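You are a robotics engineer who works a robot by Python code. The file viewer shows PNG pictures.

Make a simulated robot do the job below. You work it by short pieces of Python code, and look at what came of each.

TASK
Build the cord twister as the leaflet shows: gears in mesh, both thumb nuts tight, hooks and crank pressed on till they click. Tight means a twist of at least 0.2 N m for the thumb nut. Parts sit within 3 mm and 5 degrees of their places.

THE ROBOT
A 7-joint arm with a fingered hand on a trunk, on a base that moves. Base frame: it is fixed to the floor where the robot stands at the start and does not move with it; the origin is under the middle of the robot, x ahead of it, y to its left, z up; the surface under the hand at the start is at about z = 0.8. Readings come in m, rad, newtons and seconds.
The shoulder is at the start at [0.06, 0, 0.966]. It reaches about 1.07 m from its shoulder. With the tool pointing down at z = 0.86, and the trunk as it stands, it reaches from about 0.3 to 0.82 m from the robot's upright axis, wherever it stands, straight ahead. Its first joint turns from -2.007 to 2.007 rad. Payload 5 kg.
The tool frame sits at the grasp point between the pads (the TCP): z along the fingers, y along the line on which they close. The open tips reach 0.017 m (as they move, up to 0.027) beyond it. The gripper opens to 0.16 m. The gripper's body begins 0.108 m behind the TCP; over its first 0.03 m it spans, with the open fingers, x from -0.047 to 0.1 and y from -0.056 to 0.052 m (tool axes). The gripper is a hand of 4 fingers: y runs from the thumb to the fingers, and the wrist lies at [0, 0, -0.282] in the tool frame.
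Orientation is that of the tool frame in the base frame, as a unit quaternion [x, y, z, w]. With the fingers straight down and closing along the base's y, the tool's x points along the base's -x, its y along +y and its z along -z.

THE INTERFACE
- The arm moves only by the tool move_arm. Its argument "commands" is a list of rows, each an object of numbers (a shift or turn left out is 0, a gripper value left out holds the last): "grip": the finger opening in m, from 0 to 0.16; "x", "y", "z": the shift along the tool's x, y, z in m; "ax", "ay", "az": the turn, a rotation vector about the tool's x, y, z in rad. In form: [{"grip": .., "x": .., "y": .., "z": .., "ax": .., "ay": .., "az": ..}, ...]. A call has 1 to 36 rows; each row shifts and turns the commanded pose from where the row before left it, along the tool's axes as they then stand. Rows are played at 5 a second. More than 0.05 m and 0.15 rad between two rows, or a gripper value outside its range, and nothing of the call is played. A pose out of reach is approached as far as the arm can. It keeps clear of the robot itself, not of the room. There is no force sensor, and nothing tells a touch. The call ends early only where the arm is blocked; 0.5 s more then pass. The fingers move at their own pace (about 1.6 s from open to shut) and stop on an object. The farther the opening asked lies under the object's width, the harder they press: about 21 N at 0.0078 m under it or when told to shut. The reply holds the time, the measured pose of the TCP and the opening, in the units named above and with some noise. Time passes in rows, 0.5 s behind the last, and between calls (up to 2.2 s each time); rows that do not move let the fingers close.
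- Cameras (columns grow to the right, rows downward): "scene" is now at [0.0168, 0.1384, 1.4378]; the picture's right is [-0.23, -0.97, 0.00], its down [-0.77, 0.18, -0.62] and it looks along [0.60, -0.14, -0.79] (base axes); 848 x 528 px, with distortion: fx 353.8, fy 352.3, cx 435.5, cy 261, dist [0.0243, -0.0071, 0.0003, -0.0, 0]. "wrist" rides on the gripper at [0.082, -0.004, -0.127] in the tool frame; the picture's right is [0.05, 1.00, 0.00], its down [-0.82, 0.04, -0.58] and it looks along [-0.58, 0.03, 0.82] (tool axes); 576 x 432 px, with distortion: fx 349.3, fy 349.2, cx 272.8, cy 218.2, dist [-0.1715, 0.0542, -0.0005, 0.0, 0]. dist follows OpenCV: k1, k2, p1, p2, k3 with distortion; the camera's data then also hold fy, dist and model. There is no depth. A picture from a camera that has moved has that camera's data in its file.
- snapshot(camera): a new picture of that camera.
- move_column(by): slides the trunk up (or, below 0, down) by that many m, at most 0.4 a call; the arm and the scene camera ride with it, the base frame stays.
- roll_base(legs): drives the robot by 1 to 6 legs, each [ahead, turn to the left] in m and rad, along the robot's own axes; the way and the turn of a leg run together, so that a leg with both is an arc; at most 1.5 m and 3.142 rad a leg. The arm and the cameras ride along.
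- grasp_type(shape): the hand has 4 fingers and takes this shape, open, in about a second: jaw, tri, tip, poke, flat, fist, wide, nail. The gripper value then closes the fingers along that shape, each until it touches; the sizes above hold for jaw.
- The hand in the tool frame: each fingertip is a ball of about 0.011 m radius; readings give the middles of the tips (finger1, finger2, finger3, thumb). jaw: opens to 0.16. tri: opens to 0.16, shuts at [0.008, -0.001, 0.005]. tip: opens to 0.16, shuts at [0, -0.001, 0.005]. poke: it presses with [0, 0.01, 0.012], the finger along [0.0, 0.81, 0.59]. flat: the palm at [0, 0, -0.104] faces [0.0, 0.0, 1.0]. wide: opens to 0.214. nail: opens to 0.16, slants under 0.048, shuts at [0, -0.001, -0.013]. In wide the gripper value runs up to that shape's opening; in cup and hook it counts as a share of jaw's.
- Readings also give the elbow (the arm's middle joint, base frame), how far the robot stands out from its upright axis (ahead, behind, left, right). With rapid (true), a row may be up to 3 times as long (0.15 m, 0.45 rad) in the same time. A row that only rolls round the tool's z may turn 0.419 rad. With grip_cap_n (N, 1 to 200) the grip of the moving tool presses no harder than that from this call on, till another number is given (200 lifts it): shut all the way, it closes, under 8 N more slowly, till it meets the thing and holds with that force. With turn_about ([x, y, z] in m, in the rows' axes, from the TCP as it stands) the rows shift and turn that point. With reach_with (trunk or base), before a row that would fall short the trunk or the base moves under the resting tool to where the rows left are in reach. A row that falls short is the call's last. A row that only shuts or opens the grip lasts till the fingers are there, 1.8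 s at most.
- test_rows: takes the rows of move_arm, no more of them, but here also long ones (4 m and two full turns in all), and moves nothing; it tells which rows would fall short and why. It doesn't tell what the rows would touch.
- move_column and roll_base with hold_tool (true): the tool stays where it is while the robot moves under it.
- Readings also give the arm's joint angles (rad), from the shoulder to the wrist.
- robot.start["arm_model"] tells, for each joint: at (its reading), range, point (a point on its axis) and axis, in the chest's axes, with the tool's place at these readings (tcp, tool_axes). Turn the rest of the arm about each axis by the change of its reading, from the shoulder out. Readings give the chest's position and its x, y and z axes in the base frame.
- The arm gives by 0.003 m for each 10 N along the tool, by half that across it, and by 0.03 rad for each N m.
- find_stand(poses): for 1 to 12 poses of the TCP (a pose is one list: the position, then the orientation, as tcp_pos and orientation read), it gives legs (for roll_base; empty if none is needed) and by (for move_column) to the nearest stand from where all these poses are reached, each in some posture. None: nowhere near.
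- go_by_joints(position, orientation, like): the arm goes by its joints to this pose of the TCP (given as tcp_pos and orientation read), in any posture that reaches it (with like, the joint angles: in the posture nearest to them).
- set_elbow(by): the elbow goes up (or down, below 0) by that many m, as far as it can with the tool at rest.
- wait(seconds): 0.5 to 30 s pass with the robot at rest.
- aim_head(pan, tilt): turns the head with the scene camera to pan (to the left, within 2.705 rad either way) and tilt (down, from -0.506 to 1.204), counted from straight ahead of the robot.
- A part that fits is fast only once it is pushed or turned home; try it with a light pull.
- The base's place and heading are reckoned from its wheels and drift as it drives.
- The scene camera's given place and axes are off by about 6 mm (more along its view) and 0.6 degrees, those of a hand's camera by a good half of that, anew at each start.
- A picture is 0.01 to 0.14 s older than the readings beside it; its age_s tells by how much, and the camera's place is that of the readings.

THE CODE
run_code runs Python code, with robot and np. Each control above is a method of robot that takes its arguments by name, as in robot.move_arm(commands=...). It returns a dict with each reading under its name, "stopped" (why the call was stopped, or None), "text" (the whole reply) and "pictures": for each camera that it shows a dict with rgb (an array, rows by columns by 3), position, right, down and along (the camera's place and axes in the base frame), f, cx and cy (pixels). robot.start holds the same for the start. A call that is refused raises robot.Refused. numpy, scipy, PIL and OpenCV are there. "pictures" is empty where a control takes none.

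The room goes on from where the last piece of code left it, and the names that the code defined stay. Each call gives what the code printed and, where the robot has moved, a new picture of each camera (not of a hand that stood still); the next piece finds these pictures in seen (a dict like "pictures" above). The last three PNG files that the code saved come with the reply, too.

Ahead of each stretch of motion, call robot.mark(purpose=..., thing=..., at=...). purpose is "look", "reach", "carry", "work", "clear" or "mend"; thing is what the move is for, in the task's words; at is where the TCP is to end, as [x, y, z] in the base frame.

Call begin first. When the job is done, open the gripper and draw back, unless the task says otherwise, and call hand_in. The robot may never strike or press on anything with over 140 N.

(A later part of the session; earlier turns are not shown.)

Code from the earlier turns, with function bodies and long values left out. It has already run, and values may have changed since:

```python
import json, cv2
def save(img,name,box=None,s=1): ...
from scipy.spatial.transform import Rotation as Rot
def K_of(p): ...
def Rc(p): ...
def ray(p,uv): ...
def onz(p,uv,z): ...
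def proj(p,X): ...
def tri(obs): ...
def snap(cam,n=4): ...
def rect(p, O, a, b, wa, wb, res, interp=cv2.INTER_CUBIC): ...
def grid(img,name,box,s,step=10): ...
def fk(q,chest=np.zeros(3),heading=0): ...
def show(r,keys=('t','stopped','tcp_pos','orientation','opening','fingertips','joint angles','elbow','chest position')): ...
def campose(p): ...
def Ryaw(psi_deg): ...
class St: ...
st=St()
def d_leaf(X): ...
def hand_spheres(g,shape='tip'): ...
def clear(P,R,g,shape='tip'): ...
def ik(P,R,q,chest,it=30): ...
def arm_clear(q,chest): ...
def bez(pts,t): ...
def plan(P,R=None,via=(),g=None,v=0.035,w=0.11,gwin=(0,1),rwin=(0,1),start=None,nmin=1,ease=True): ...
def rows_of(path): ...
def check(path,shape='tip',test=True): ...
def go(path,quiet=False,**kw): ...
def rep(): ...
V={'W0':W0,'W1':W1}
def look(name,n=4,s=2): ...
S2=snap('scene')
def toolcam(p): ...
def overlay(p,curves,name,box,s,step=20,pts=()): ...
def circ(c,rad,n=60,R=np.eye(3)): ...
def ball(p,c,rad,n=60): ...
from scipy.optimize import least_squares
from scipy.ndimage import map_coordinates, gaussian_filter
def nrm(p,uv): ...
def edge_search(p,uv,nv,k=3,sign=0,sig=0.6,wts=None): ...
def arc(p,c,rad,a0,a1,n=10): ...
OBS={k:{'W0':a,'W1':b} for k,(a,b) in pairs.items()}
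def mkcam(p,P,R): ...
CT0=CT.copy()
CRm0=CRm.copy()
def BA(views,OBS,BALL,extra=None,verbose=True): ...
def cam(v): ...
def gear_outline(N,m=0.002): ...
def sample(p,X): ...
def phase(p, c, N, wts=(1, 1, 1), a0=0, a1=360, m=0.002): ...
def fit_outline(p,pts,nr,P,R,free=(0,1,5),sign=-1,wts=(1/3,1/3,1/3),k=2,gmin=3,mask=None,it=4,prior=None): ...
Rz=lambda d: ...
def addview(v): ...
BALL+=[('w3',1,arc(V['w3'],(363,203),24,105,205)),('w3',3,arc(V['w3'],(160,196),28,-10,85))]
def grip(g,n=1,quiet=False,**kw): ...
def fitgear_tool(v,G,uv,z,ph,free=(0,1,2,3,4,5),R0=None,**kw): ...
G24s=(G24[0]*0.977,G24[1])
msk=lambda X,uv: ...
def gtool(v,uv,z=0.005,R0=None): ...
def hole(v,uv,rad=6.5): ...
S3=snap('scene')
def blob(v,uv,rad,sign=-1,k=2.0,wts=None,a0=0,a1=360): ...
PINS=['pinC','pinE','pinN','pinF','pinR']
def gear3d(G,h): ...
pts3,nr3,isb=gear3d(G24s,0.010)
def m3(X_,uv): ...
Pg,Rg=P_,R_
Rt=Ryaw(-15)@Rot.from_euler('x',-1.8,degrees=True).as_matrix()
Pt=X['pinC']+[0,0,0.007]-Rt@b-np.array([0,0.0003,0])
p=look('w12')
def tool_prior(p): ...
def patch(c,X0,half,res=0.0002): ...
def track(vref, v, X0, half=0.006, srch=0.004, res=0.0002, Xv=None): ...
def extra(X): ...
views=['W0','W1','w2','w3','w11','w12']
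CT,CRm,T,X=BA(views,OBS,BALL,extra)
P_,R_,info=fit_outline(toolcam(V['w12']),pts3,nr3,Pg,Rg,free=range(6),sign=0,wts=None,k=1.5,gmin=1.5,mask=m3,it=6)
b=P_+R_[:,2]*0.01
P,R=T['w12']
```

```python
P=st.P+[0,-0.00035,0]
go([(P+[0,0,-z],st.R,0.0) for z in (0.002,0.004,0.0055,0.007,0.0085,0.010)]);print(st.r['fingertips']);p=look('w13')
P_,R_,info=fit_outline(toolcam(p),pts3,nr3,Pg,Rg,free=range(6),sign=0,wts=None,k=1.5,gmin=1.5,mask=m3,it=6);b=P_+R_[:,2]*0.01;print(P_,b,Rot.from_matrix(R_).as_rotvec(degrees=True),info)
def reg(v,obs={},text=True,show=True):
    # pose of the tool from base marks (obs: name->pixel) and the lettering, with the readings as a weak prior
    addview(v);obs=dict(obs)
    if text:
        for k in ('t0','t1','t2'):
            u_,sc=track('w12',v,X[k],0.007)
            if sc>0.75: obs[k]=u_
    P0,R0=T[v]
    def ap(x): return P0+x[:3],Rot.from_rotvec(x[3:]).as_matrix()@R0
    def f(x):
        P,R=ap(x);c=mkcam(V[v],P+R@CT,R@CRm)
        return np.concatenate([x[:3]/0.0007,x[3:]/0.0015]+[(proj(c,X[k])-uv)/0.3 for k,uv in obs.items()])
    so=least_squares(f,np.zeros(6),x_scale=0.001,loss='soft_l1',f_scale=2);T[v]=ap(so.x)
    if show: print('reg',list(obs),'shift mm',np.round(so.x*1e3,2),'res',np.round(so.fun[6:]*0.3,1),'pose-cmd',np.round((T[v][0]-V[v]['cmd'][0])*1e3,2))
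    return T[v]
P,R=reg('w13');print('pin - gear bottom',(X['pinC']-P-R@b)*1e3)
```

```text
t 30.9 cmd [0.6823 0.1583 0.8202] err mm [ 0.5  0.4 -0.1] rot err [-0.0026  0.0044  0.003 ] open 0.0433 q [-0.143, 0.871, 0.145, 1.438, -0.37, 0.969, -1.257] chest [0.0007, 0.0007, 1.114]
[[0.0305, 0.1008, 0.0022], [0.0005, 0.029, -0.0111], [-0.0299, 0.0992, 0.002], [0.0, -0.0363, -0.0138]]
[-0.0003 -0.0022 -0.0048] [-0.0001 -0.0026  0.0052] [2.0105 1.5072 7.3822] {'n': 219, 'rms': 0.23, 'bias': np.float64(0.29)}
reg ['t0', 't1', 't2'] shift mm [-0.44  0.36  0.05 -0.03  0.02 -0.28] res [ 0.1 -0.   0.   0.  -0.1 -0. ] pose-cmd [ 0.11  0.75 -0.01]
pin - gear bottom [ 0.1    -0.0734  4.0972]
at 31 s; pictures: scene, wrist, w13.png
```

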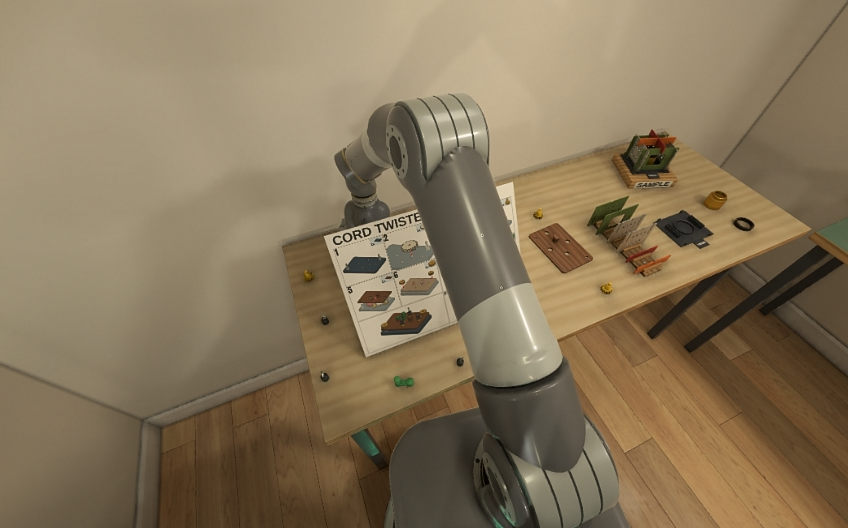

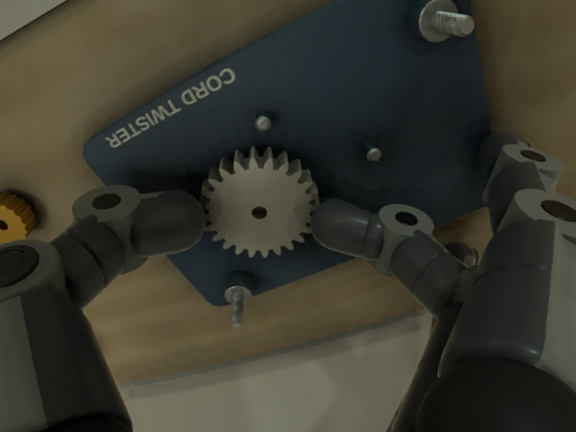

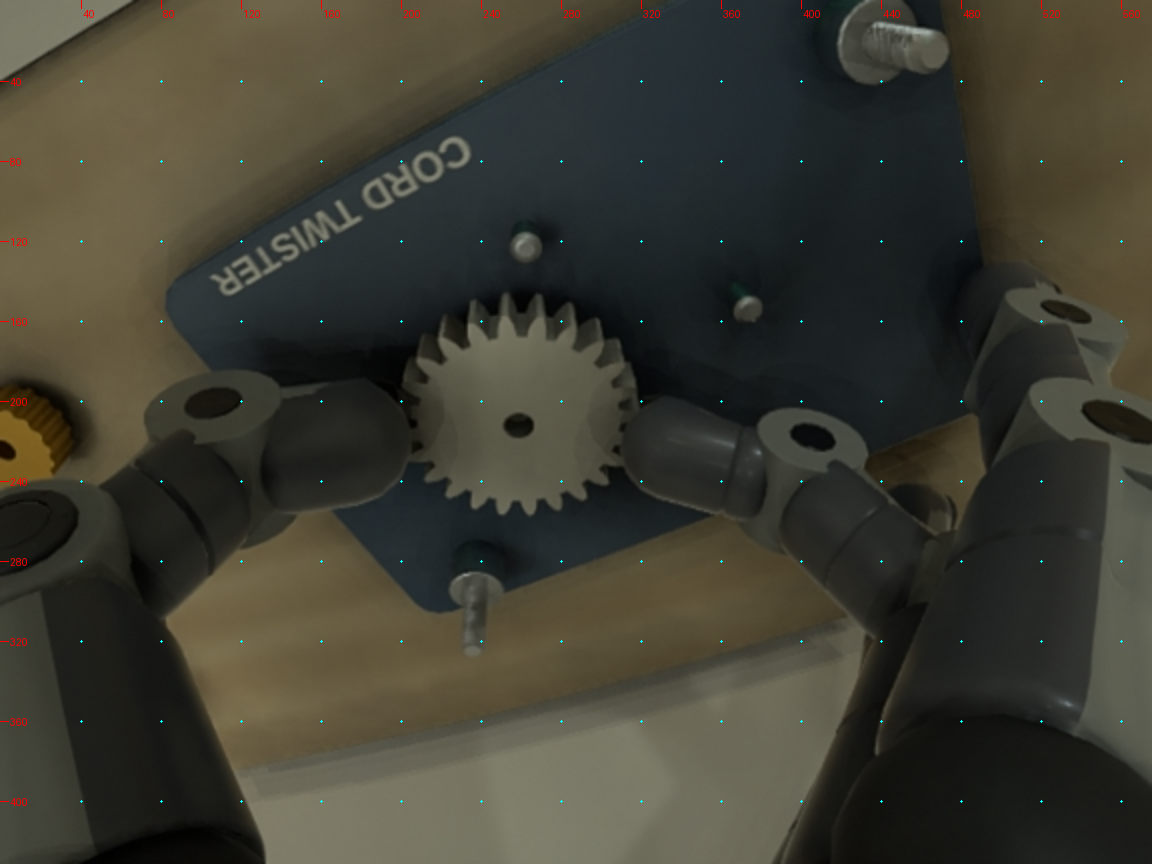

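```python
P=st.P+[0,0,-0.0012]
go([(P,st.R,0.0)],quiet=True)
robot.mark(purpose='clear',thing='white gear',at=[0.682,0.158,0.88])
go([(P,st.R,0.054),(P,st.R,0.054),(P+[0,0,0.001],st.R,0.054)]);print(st.r['fingertips'])
p=look('w14',s=0);grid(p['rgb'],'a.png',(100,100,450,300),4,20)
```

```text
t 37.3 cmd [0.6823 0.1583 0.82  ] err mm [-0.8 -0.4 -0.1] rot err [0.0011 0.002  0.001 ] open 0.0492 q [-0.14, 0.871, 0.147, 1.44, -0.368, 0.965, -1.258] chest [0.0008, 0.0007, 1.1139]
[[0.0296, 0.1009, 0.0012], [0.0003, 0.0345, -0.012], [-0.0299, 0.0992, 0.002], [0.0008, -0.0369, -0.0107]]
at 37 s; pictures: scene, wrist, a.png
```

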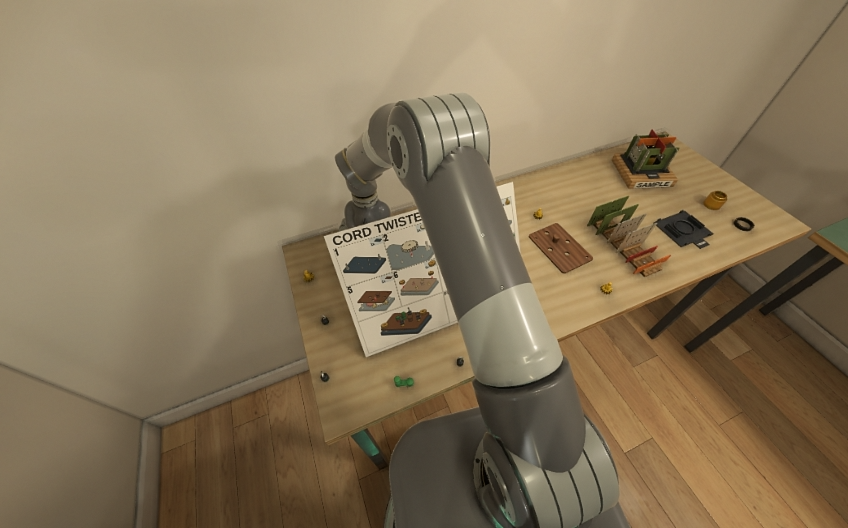

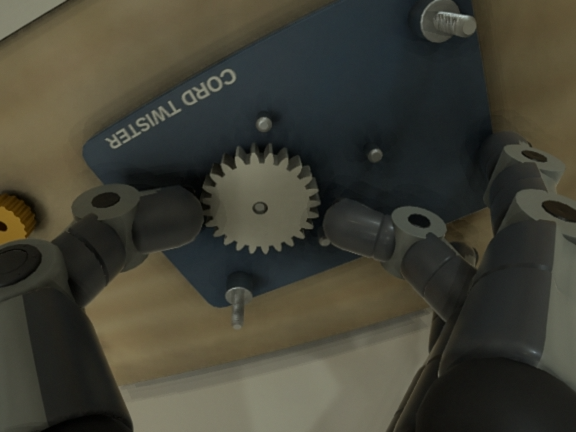

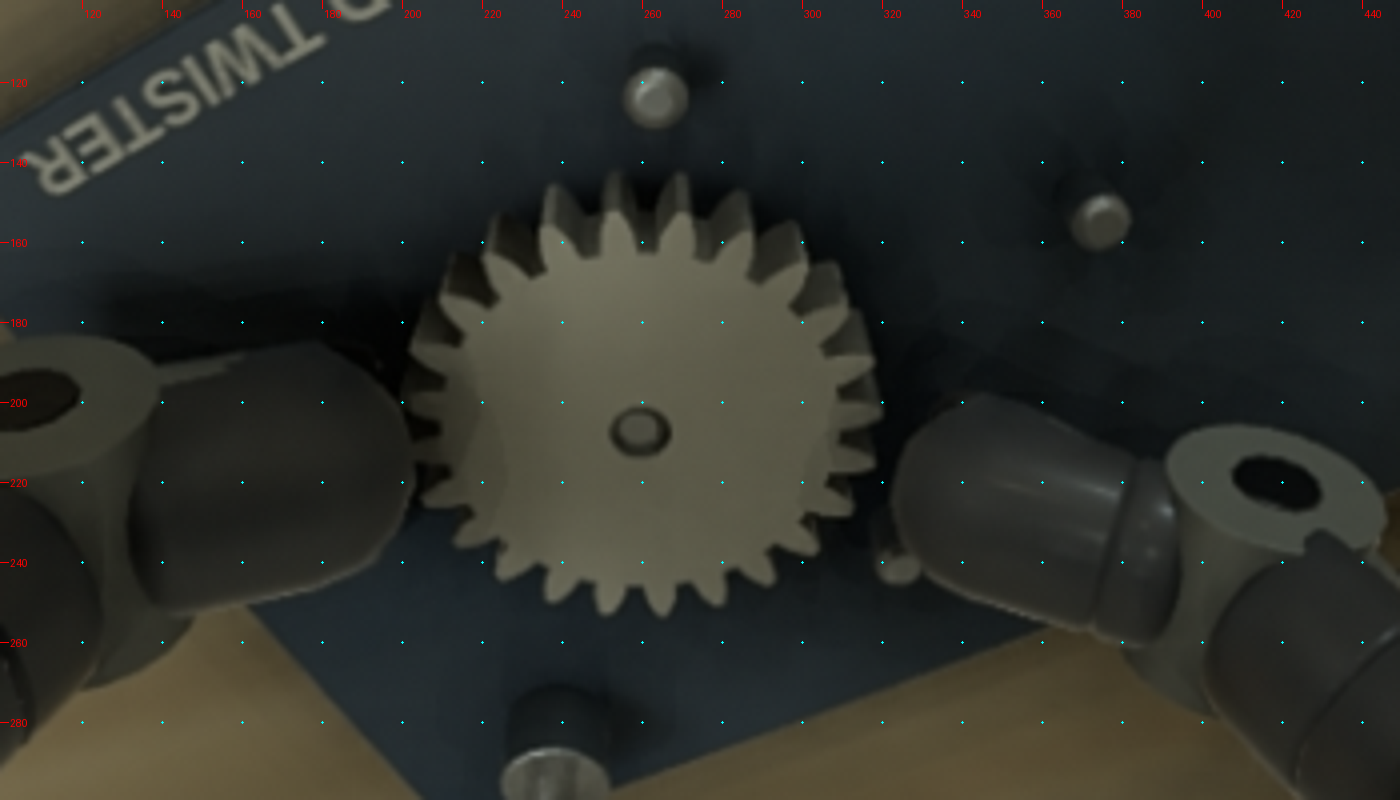

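```python
S4=snap('scene')
def armview(S,r,name,box,s):
    ch=np.array(r['chest position']);P,R,pts,ax=fk(r['joint angles'],ch)
    cur=[np.linspace(pts[5],pts[5]+ax[5]*0.12,13),np.linspace(pts[5],P,29),np.linspace(pts[4],pts[5],27)]
    print('j5',ax[4],'j6',ax[5],'wrist',pts[5],'px per 10mm',S['f']*0.01/((pts[5]-S['position'])@S['along']))
    overlay(S,cur,name,box,s)
armview(S3,V['w11']['r'],'a.png',(290,60,440,240),6)
armview(S2,V['w2']['r'],'b.png',(440,40,590,220),6)
P,R=reg('w14');c=cam('w14')
Pw,Rw,info=fit_outline(c,*G24s,X['pinC']+[0,0,0.002],Rz(phase(c,X['pinC']+[0,0,0.002],24)[0]),free=(0,1,2,5),k=2);print(Pw,Rot.from_matrix(Rw).as_rotvec(degrees=True),info)
```

```text
j5 [ 0.782   0.2578 -0.5675] j6 [-0.0104  0.8643 -0.503 ] wrist [0.6819 0.1588 1.1755] px per 10mm 4.915066636337822
j5 [ 0.8864 -0.2378 -0.3971] j6 [ 0.5257  0.6892 -0.4986] wrist [ 0.7428 -0.2043  1.1901] px per 10mm 4.441045444946197
reg ['t0', 't1', 't2'] shift mm [ 0.08  0.29 -0.35  0.1  -0.07  0.07] res [-0.1 -0.   0.   0.   0.1 -0. ] pose-cmd [-0.07  0.46 -0.15]
[0.6815 0.1568 0.8219] [ 0.      0.     -7.2924] {'n': 234, 'rms': 0.22, 'bias': np.float64(0.31)}
at 37 s; pictures: a.png, b.png
```

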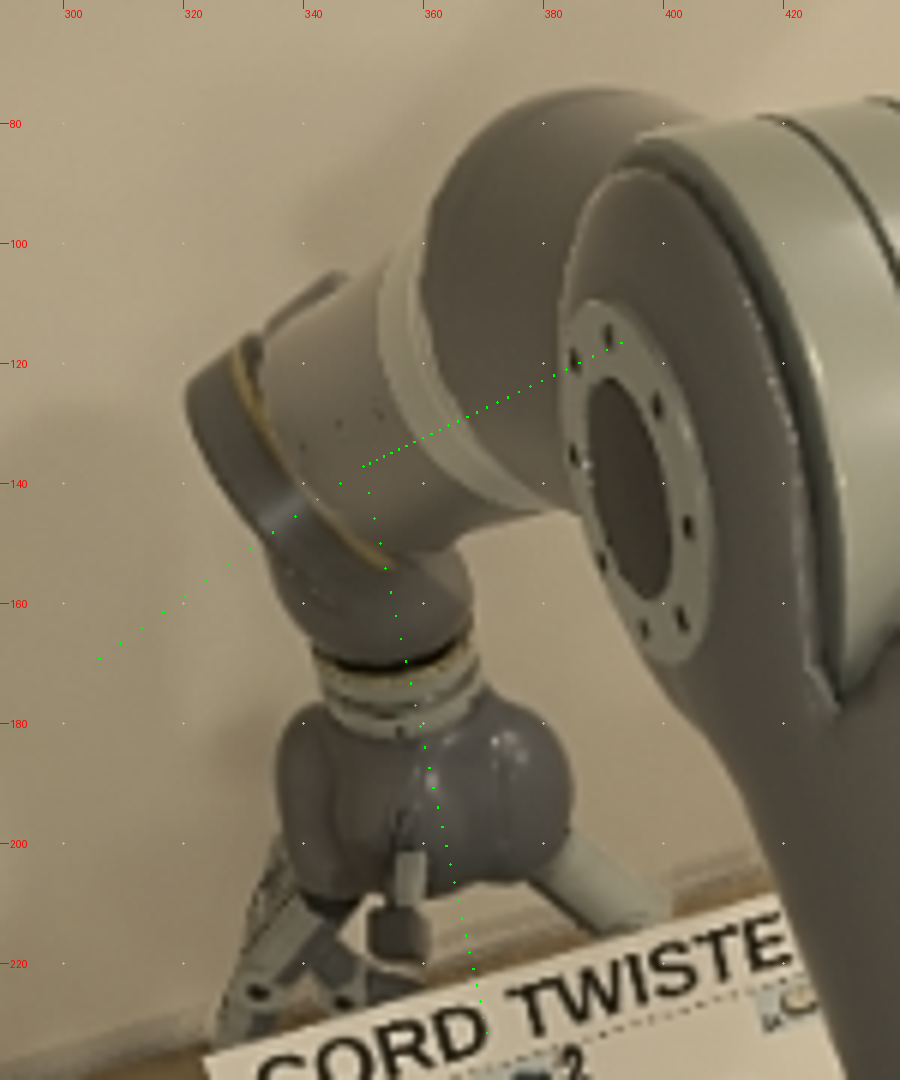

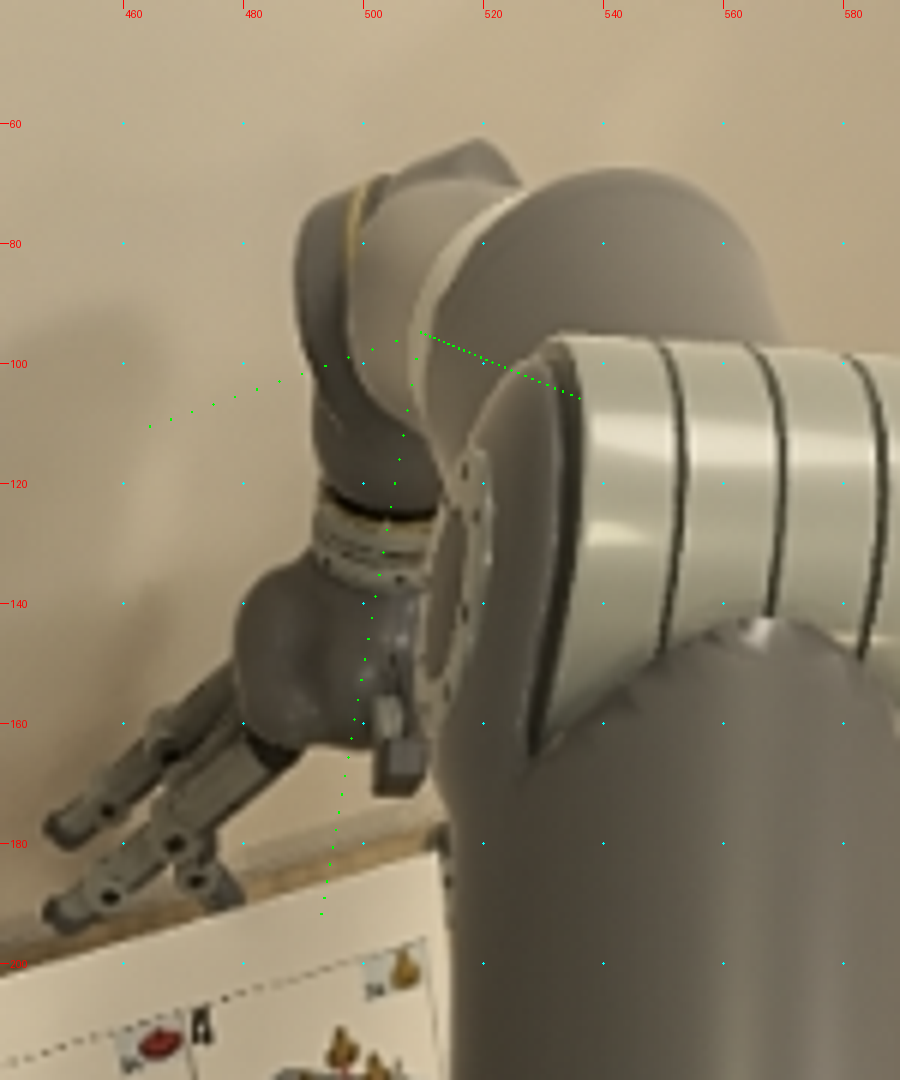

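```python
red0=onz(cam('W0'),(271.5,190.5),0.808);print(red0,onz(cam('W1'),(272,145),0.808))
go([(st.P+[0,0,0.002],st.R,0.056)]+plan([0.688,0.150,0.875],Ryaw(-12),via=[(0.6823,0.1583,0.86)],v=0.02,start=(st.P+[0,0,0.002],st.R,0.056),g=0.06),grip_cap_n=200)
p=look('w15',s=0);grid(p['rgb'],'a.png',(100,20,450,260),4,20)
robot.mark(purpose='reach',thing='red gear',at=[float(red0[0]),float(red0[1]),0.83])
st.r=robot.grasp_type(shape='tip');st.g=0.16
path=plan([red0[0],red0[1],0.868],Ryaw(0),via=[(0.74,0.03,0.89)],g=0.036,v=0.03,gwin=(0,0.6))
check(path,test=False)
go(path);print(st.r['fingertips']);p=look('w16')
```

```text
[ 0.7723 -0.0196  0.808 ] [ 0.7727 -0.0192  0.808 ]
t 38.7 cmd [0.688 0.15  0.875] err mm [-0.3  1.1 -0.7] rot err [-0.0002 -0.002  -0.003 ] open 0.06 q [-0.164, 0.801, 0.108, 1.405, -0.394, 1.101, -1.36] chest [0.0002, 0.0002, 1.1148]
rows 9 min clear leaf,wall,arm,-ikerr [ 0.0665  0.018   0.1039 -0.    ] q end [ 0.09  0.99  0.13  1.06 -0.48  1.29 -1.9 ] q7 range [-1.9 -1.4]
t 42.0 cmd [ 0.7723 -0.0196  0.868 ] err mm [ 0.6 -0.1 -1.4] rot err [-0.002 -0.002  0.   ] open 0.0409 q [0.094, 0.991, 0.133, 1.061, -0.487, 1.29, -1.894] chest [-0.0001, -0.0001, 1.1148]
[[0.0308, 0.1234, -0.0149], [0.0002, 0.0283, 0.0056], [-0.0302, 0.1248, -0.0148], [-0.0006, -0.0359, 0.0045]]
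at 42 s; pictures: scene, wrist, a.png, w16.png
```

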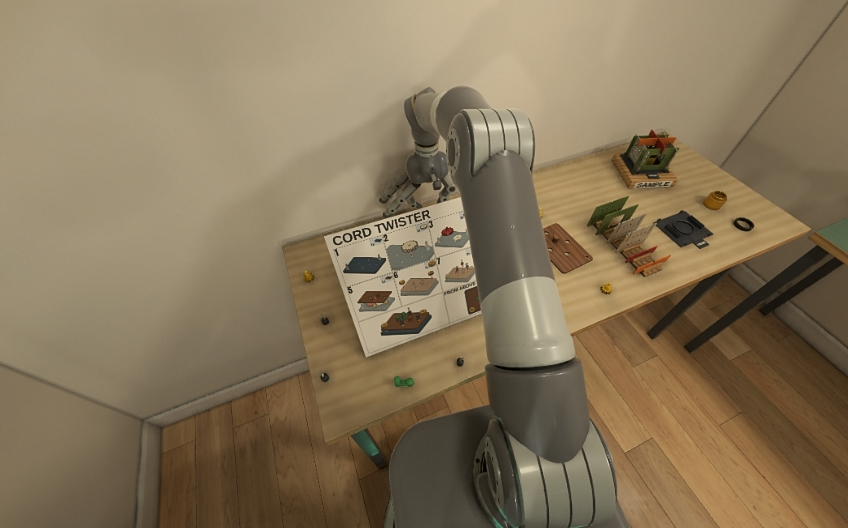

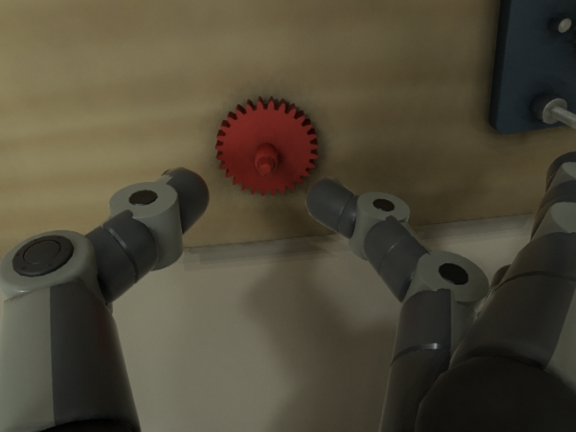

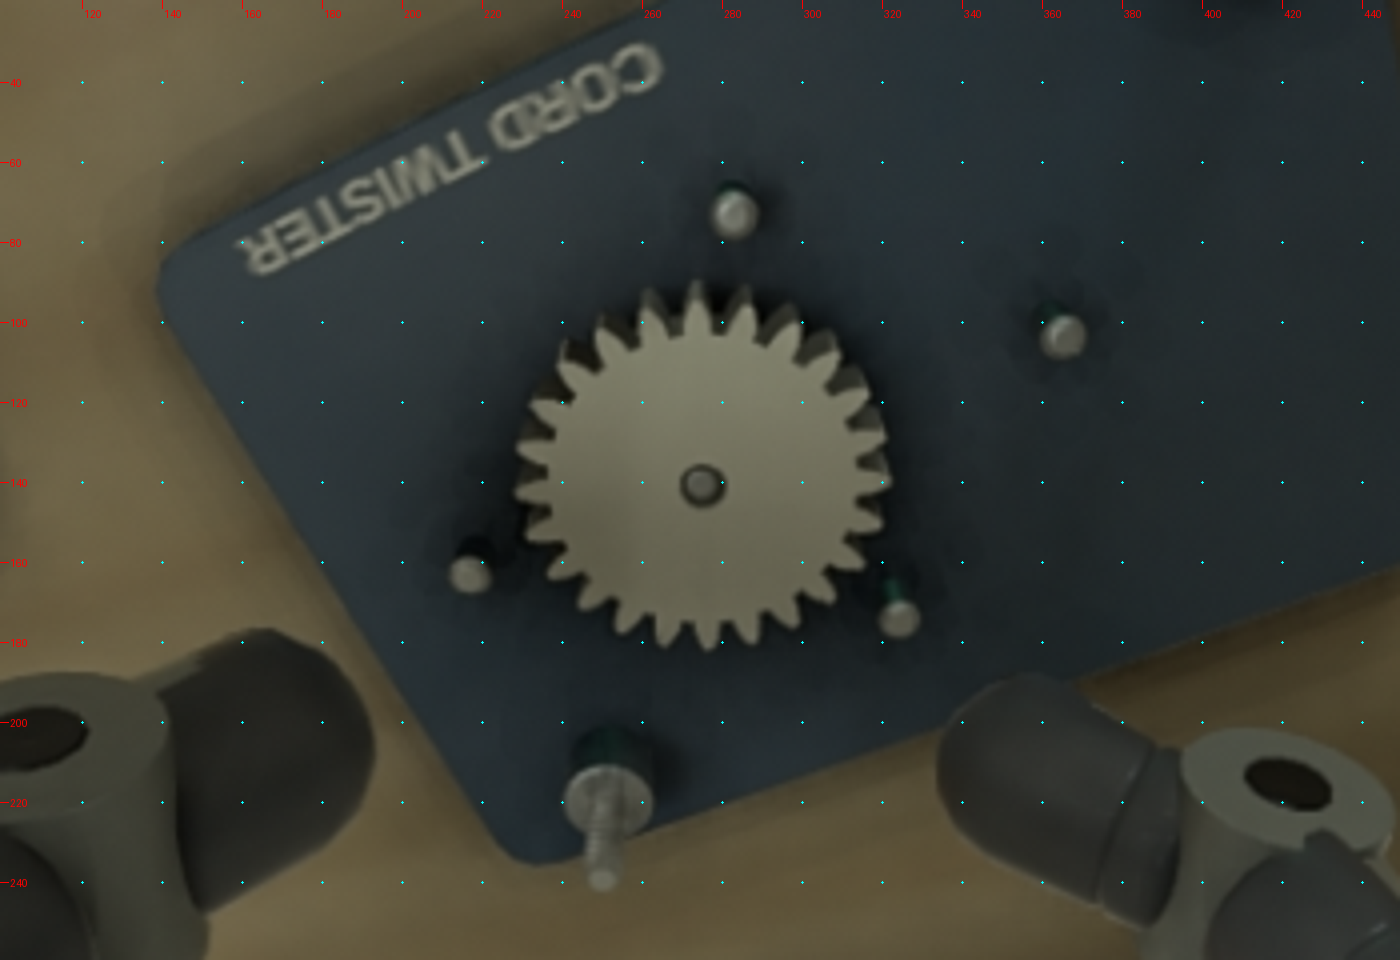

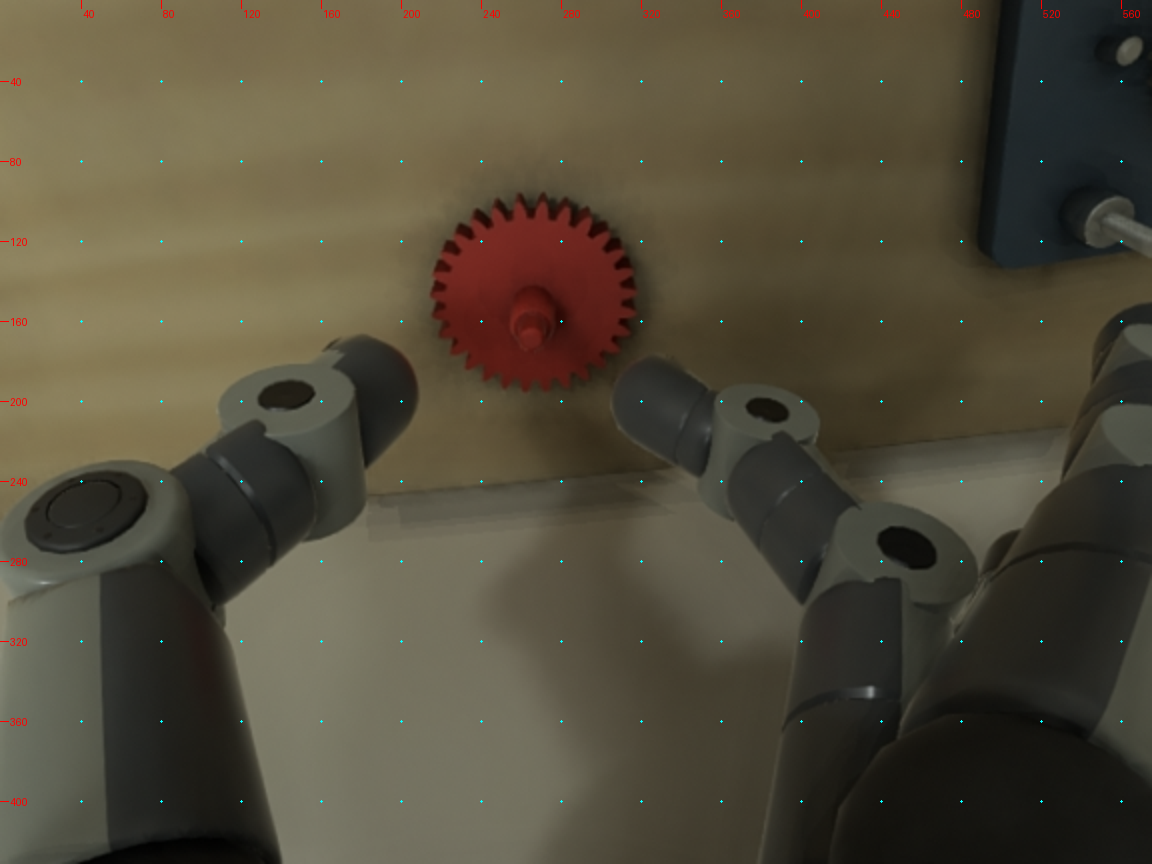

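```python
p=look('w16',n=10,s=0)
def zoom(p,name,box,s,step=10,gain=1.0,gamma=1.0):
    a=p['rgb'].astype(float);sub=a[box[1]:box[3],box[0]:box[2]];lo,hi=np.percentile(sub,0.5),np.percentile(sub,99.8)
    a=np.clip((a-lo)/(hi-lo),0,1)**gamma*255
    return grid(a.astype(np.uint8),name,box,s,step)
zoom(p,'a.png',(235,130,295,185),18)
zoom(V['w2'],'b.png',(30,90,95,150),16)
zoom(V['w2'],'c.png',(505,95,565,150),16)
```

```text
at 42 s; pictures: a.png, b.png, c.png
```

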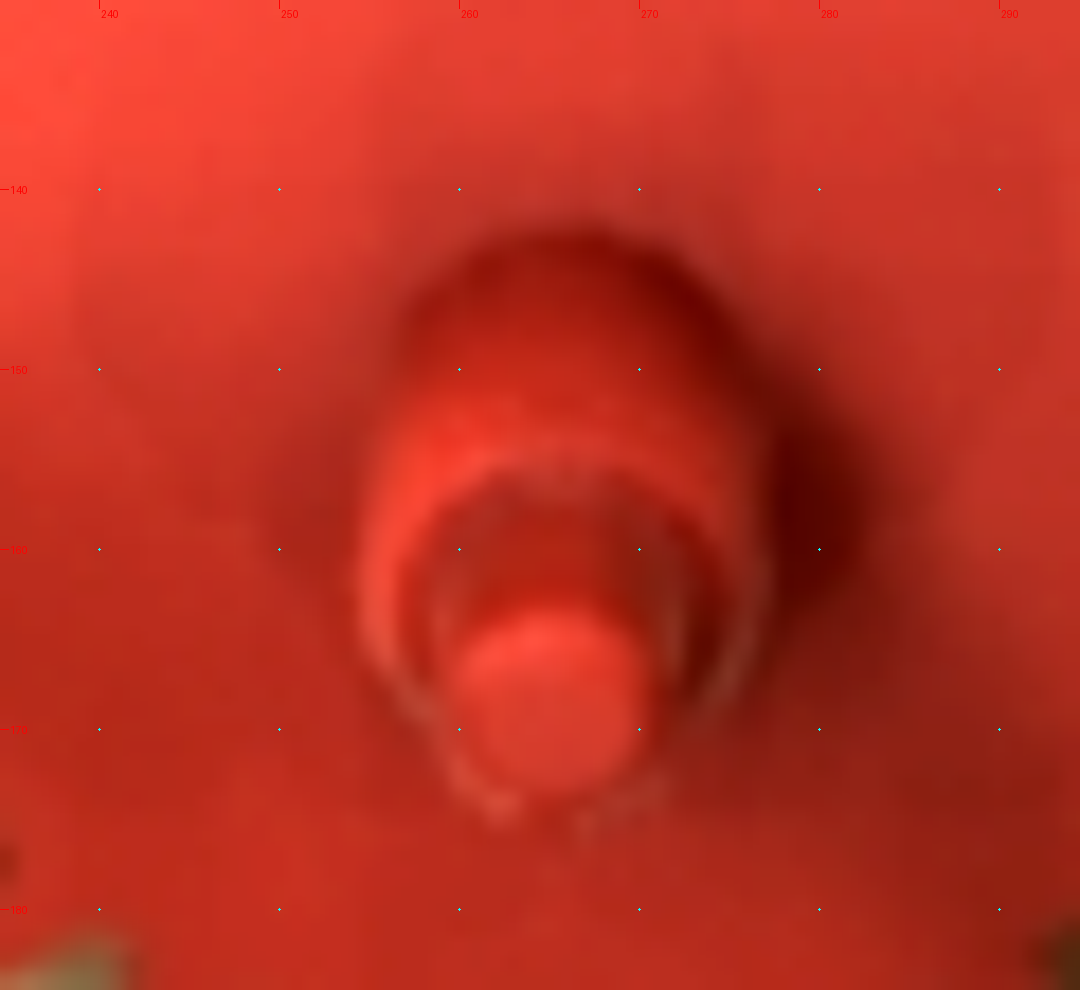

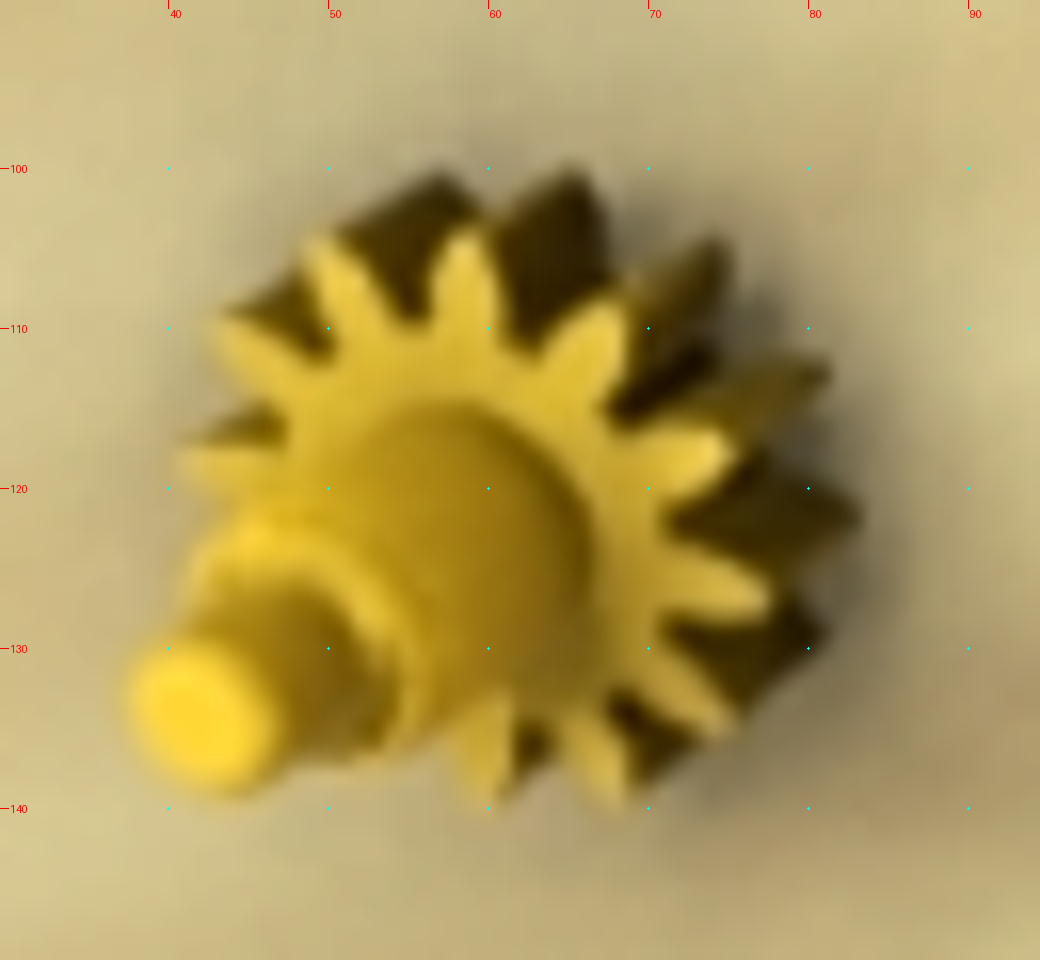

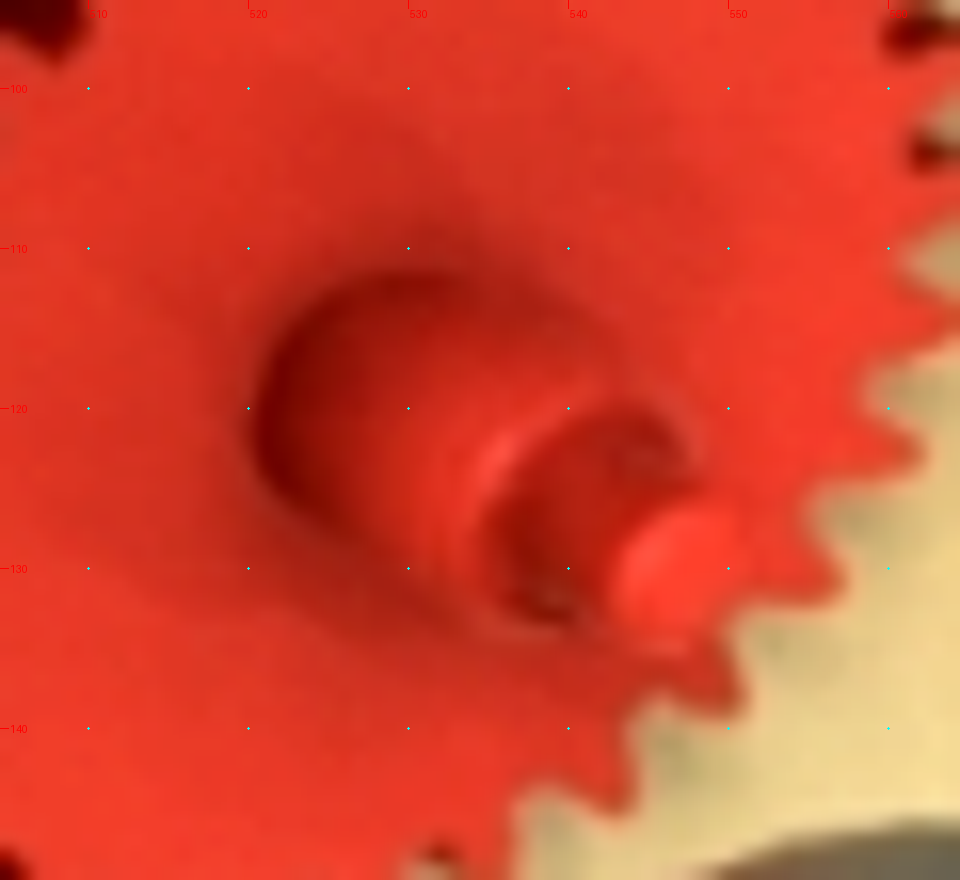

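```python
def Gs(N):
    g=gear_outline(N);rad=np.hypot(g[0][:,0],g[0][:,1]);return g[0]*((rad-0.00055)/rad)[:,None],g[1]
G28=Gs(28);G12=Gs(12)
addview('w16');print('pose-cmd',(T['w16'][0]-st.P)*1e3)
for v in ('w16','w2','W0'):
    c=cam(v)
    print([(N,np.round(phase(c,red0,N,wts=(1,-1,0),m=0.002*28/N)[1],1)) for N in (26,27,28,29,30)])
    ph=phase(c,red0,28,wts=(1,-1,0))[0]
    P,R,info=fit_outline(c,*G28,red0,Rz(ph),free=(0,1,2,5),k=1.5,wts=(1,-1,0),gmin=2);print(v,ph,P,Rot.from_matrix(R).as_rotvec(degrees=True),info)
    OBS.setdefault('red',{})[v]=tuple(proj(c,P))
    if v=='w16': Pr,Rr=P,R
Xr=tri([(cam(v),uv) for v,uv in OBS['red'].items()]);print(Xr)
print(tri([(cam('w16'),(265,169.3)),(cam('w2'),(547.3,130.7))]),tri([(cam('w16'),(265.6,163)),(cam('w2'),(541.3,126.5))]))
c=cam('w16');Pr=onz(c,OBS['red']['w16'],Xr[0][2])
overlay(c,[G28[0]@Rr.T+Pr,circ(Pr,0.006),circ(Pr+[0,0,0.014],0.006),circ(Pr+[0,0,0.022],0.0025)],'a.png',(205,90,325,200),9)
c=cam('w2');overlay(c,[G28[0]@Rr.T+Pr,circ(Pr,0.006),circ(Pr+[0,0,0.014],0.006),circ(Pr+[0,0,0.022],0.0025)],'b.png',(475,65,576,165),9)
```

```text
pose-cmd [-0.0807  0.2083 -0.4966]
[(26, np.float64(4.2)), (27, np.float64(9.8)), (28, np.float64(7.3)), (29, np.float64(8.0)), (30, np.float64(7.4))]
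w16 -2.3212621520258923 [ 0.7736 -0.0197  0.8092] [ 0.      0.     -2.5804] {'n': 280, 'rms': 0.22, 'bias': np.float64(0.3)}
[(26, np.float64(0.9)), (27, np.float64(5.2)), (28, np.float64(12.4)), (29, np.float64(7.8)), (30, np.float64(4.0))]
w2 -2.760045997245529 [ 0.772  -0.0211  0.8106] [ 0.      0.     -2.4854] {'n': 277, 'rms': 0.29, 'bias': np.float64(0.16)}
[(26, np.float64(1.1)), (27, np.float64(1.7)), (28, np.float64(2.1)), (29, np.float64(1.4)), (30, np.float64(1.3))]
W0 -2.6639527422481692 [ 0.776  -0.0191  0.8042] [ 0.      0.     -2.6385] {'n': 251, 'rms': 0.39, 'bias': np.float64(0.32)}
(array([ 0.7734, -0.0195,  0.8085]), [array([ 0.5, -0.8]), array([0. , 0.6]), array([-0.2,  0. ])])
(array([ 0.7731, -0.0199,  0.8314]), [array([ 0. , -0.7]), array([0. , 0.5])]) (array([ 0.7729, -0.0197,  0.8246]), [array([ 0.1, -0.7]), array([0. , 0.6])])
at 42 s; pictures: a.png, b.png
```

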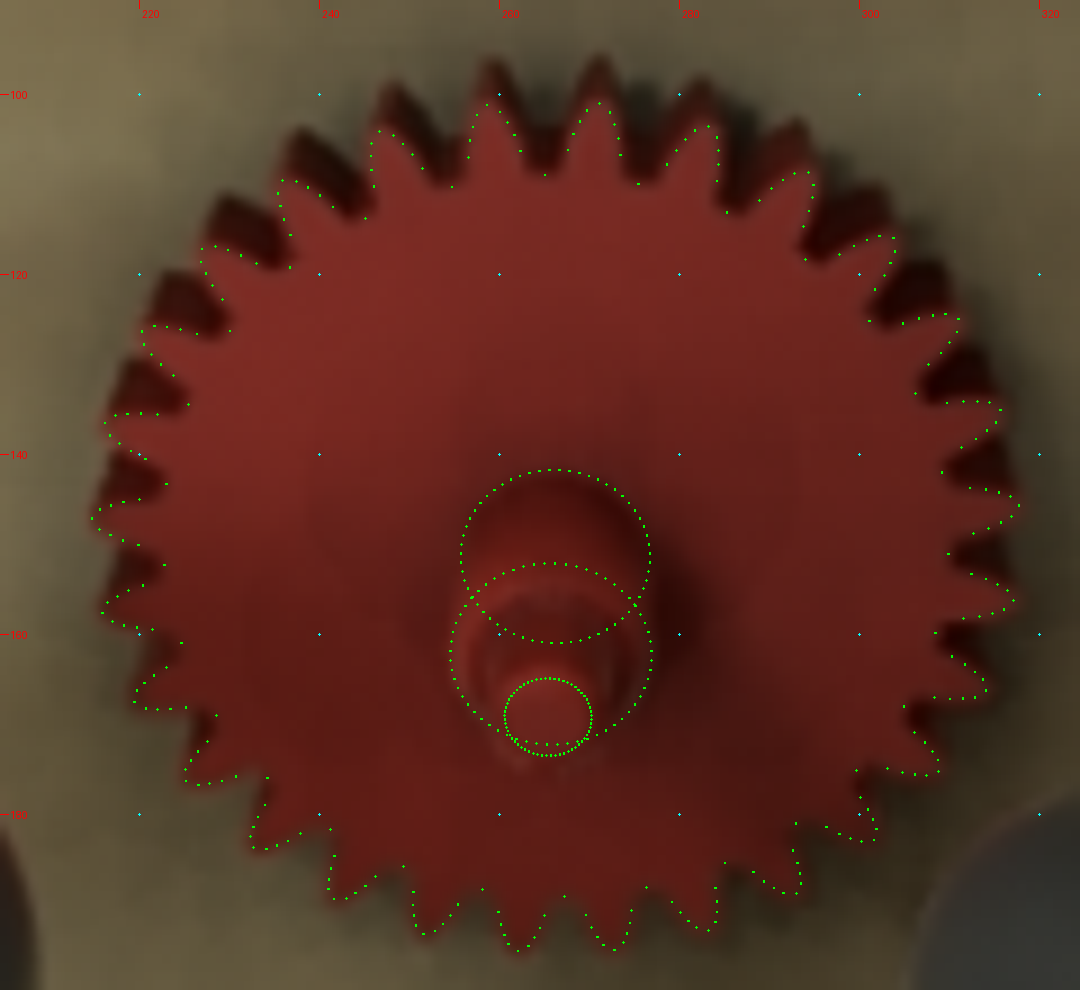

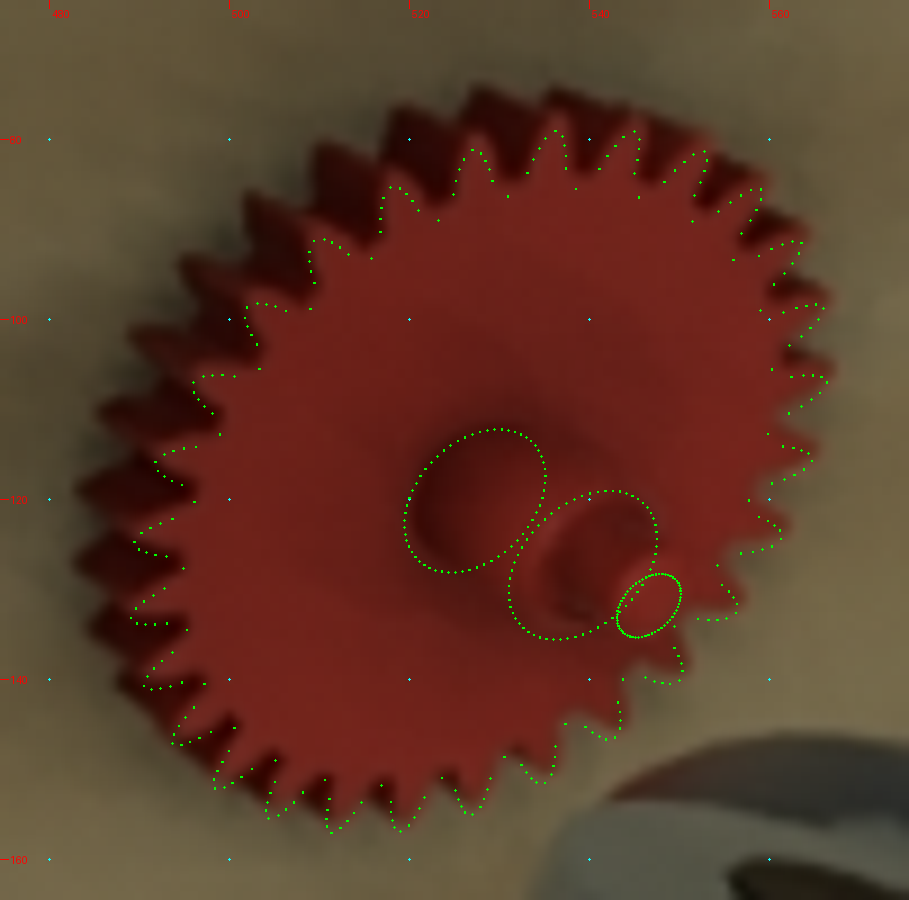

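```python
Pt=np.array([0.7737,-0.0196+0.0008,0.8263])
robot.mark(purpose='reach',thing='red gear',at=Pt.tolist())
go(plan(Pt,v=0.015,g=0.026));print(st.r['fingertips'])
p=look('w17',s=0);addview('w17')
def fitred(v,uv,z,R0,c=None,free=range(6),mask=None):
    c=c or toolcam(V[v]);P0=onz(c,uv,z) if np.size(uv)==2 else np.array(uv)
    P,R,info=fit_outline(c,*G28,P0,R0,free=free,k=2,wts=(1,-1,0),gmin=2,mask=mask,it=6)
    print('red',np.round(P*1e3,2),np.round(Rot.from_matrix(R).as_rotvec(degrees=True),2),info);return P,R
mr=lambda X_,uv:(X_[:,0]>0.016)|((X_[:,0]<-0.02)&(np.abs(X_[:,1])<0.012))
P,R=T['w17'];Pq,Rq=fitred('w17',R.T@(Pr-P),0,Rz(2.55),free=(0,1,2,5),mask=mr)
overlay(toolcam(p),[G28[0]@Rq.T+Pq,circ(Pq-[0,0,0.014],0.006)],'a.png',(170,110,360,260),6)
```

```text
t 43.3 cmd [ 0.7737 -0.0188  0.8263] err mm [-0.5 -0.4  0.4] rot err [-0.004  0.     0.002] open 0.026 q [0.093, 1.051, 0.134, 1.056, -0.476, 1.222, -1.864] chest [0.0, -0.0, 1.1149]
[[0.0301, 0.1238, -0.0142], [0.0004, 0.0182, 0.0053], [-0.0302, 0.1223, -0.0123], [0.0004, -0.0242, 0.003]]
red [ 0.89 -0.54 18.43] [0.   0.   2.65] {'n': 128, 'rms': 0.23, 'bias': np.float64(0.22)}
at 43 s; pictures: scene, wrist, a.png
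```

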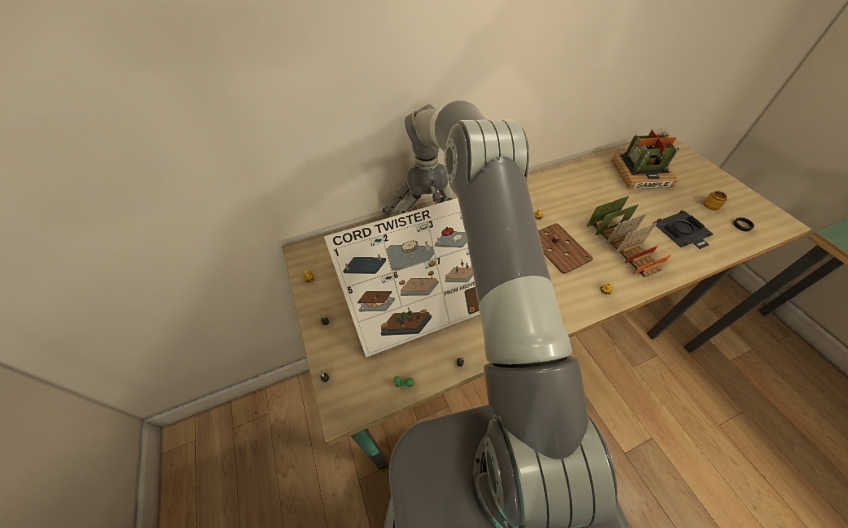

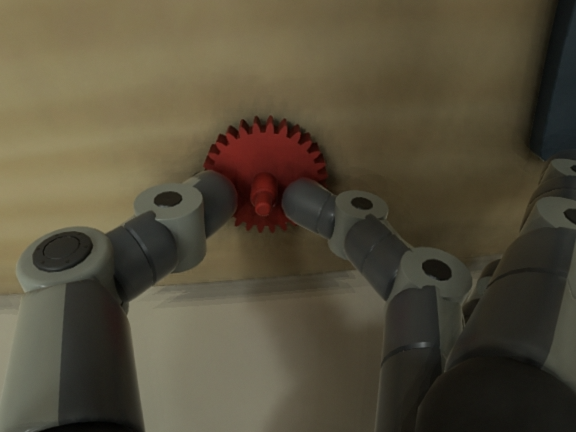

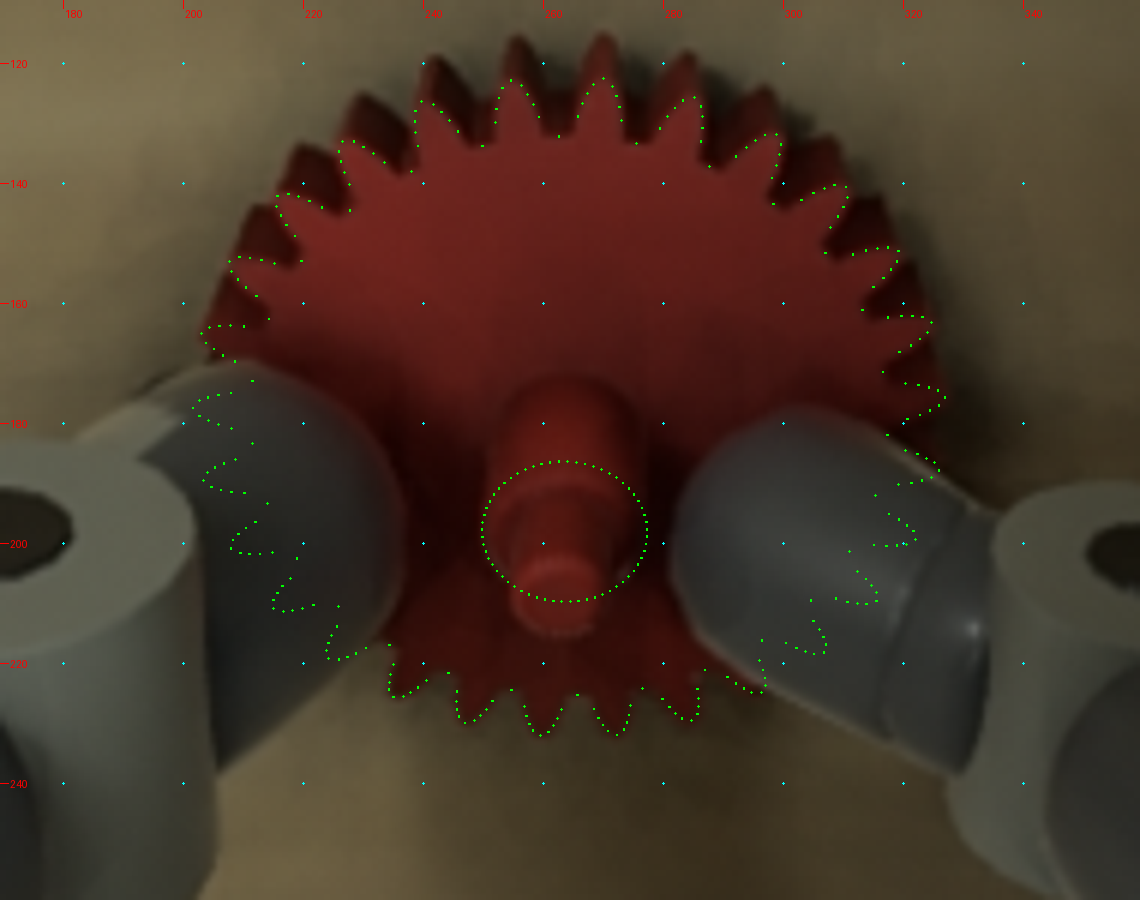

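```python
Pt=st.P+st.R@[0.0005,0,0.002]
go([(Pt,st.R,0.02),(Pt,st.R,0.002)],grip_cap_n=10);print(st.r['fingertips'])
p=look('w18',s=0);Pq,Rq=fitred('w18',Pq+[-0.0005,0,-0.002],0,Rq,mask=mr)
overlay(toolcam(p),[G28[0]@Rq.T+Pq,circ(Pq-Rq[:,2]*0.014,0.006)],'a.png',(170,110,360,260),6)
robot.mark(purpose='carry',thing='red gear',at=[0.669,0.207,0.838])
go(plan(Pt+[-0.001,0,0.02],v=0.008));print(st.r['fingertips'])
p=look('w19',s=0);Pq,Rq=fitred('w19',Pq,0,Rq,mask=mr)
overlay(toolcam(p),[G28[0]@Rq.T+Pq,circ(Pq-Rq[:,2]*0.014,0.006)],'b.png',(170,110,360,260),6)
```

```text
t 44.5 cmd [ 0.7732 -0.0188  0.8243] err mm [-1.   0.3  3. ] rot err [-0.008 -0.002  0.   ] open 0.018 q [0.093, 1.051, 0.133, 1.061, -0.476, 1.216, -1.859] chest [-0.0003, -0.0, 1.1148]
[[0.0304, 0.1065, -0.0012], [-0.0004, 0.0137, 0.0041], [-0.0302, 0.1079, -0.0023], [-0.0004, -0.0185, 0.002]]
red [ 1.13 -1.21 17.14] [-0.71  0.56  2.3 ] {'n': 127, 'rms': 0.25, 'bias': np.float64(0.2)}
t 45.8 cmd [ 0.7722 -0.0188  0.8443] err mm [0.3 0.1 0.2] rot err [ 0.    -0.002  0.   ] open 0.0126 q [0.094, 1.025, 0.134, 1.065, -0.48, 1.246, -1.873] chest [0.0002, -0.0, 1.1148]
[[0.03, 0.0991, 0.0023], [0.0011, 0.0136, 0.0049], [-0.0295, 0.1026, 0.0012], [-0.0005, -0.0181, 0.004]]
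red [ 1.38 -1.14 18.89] [-3.19  0.8   2.26] {'n': 128, 'rms': 0.3, 'bias': np.float64(0.12)}
at 46 s; pictures: scene, wrist, a.png, b.png
```

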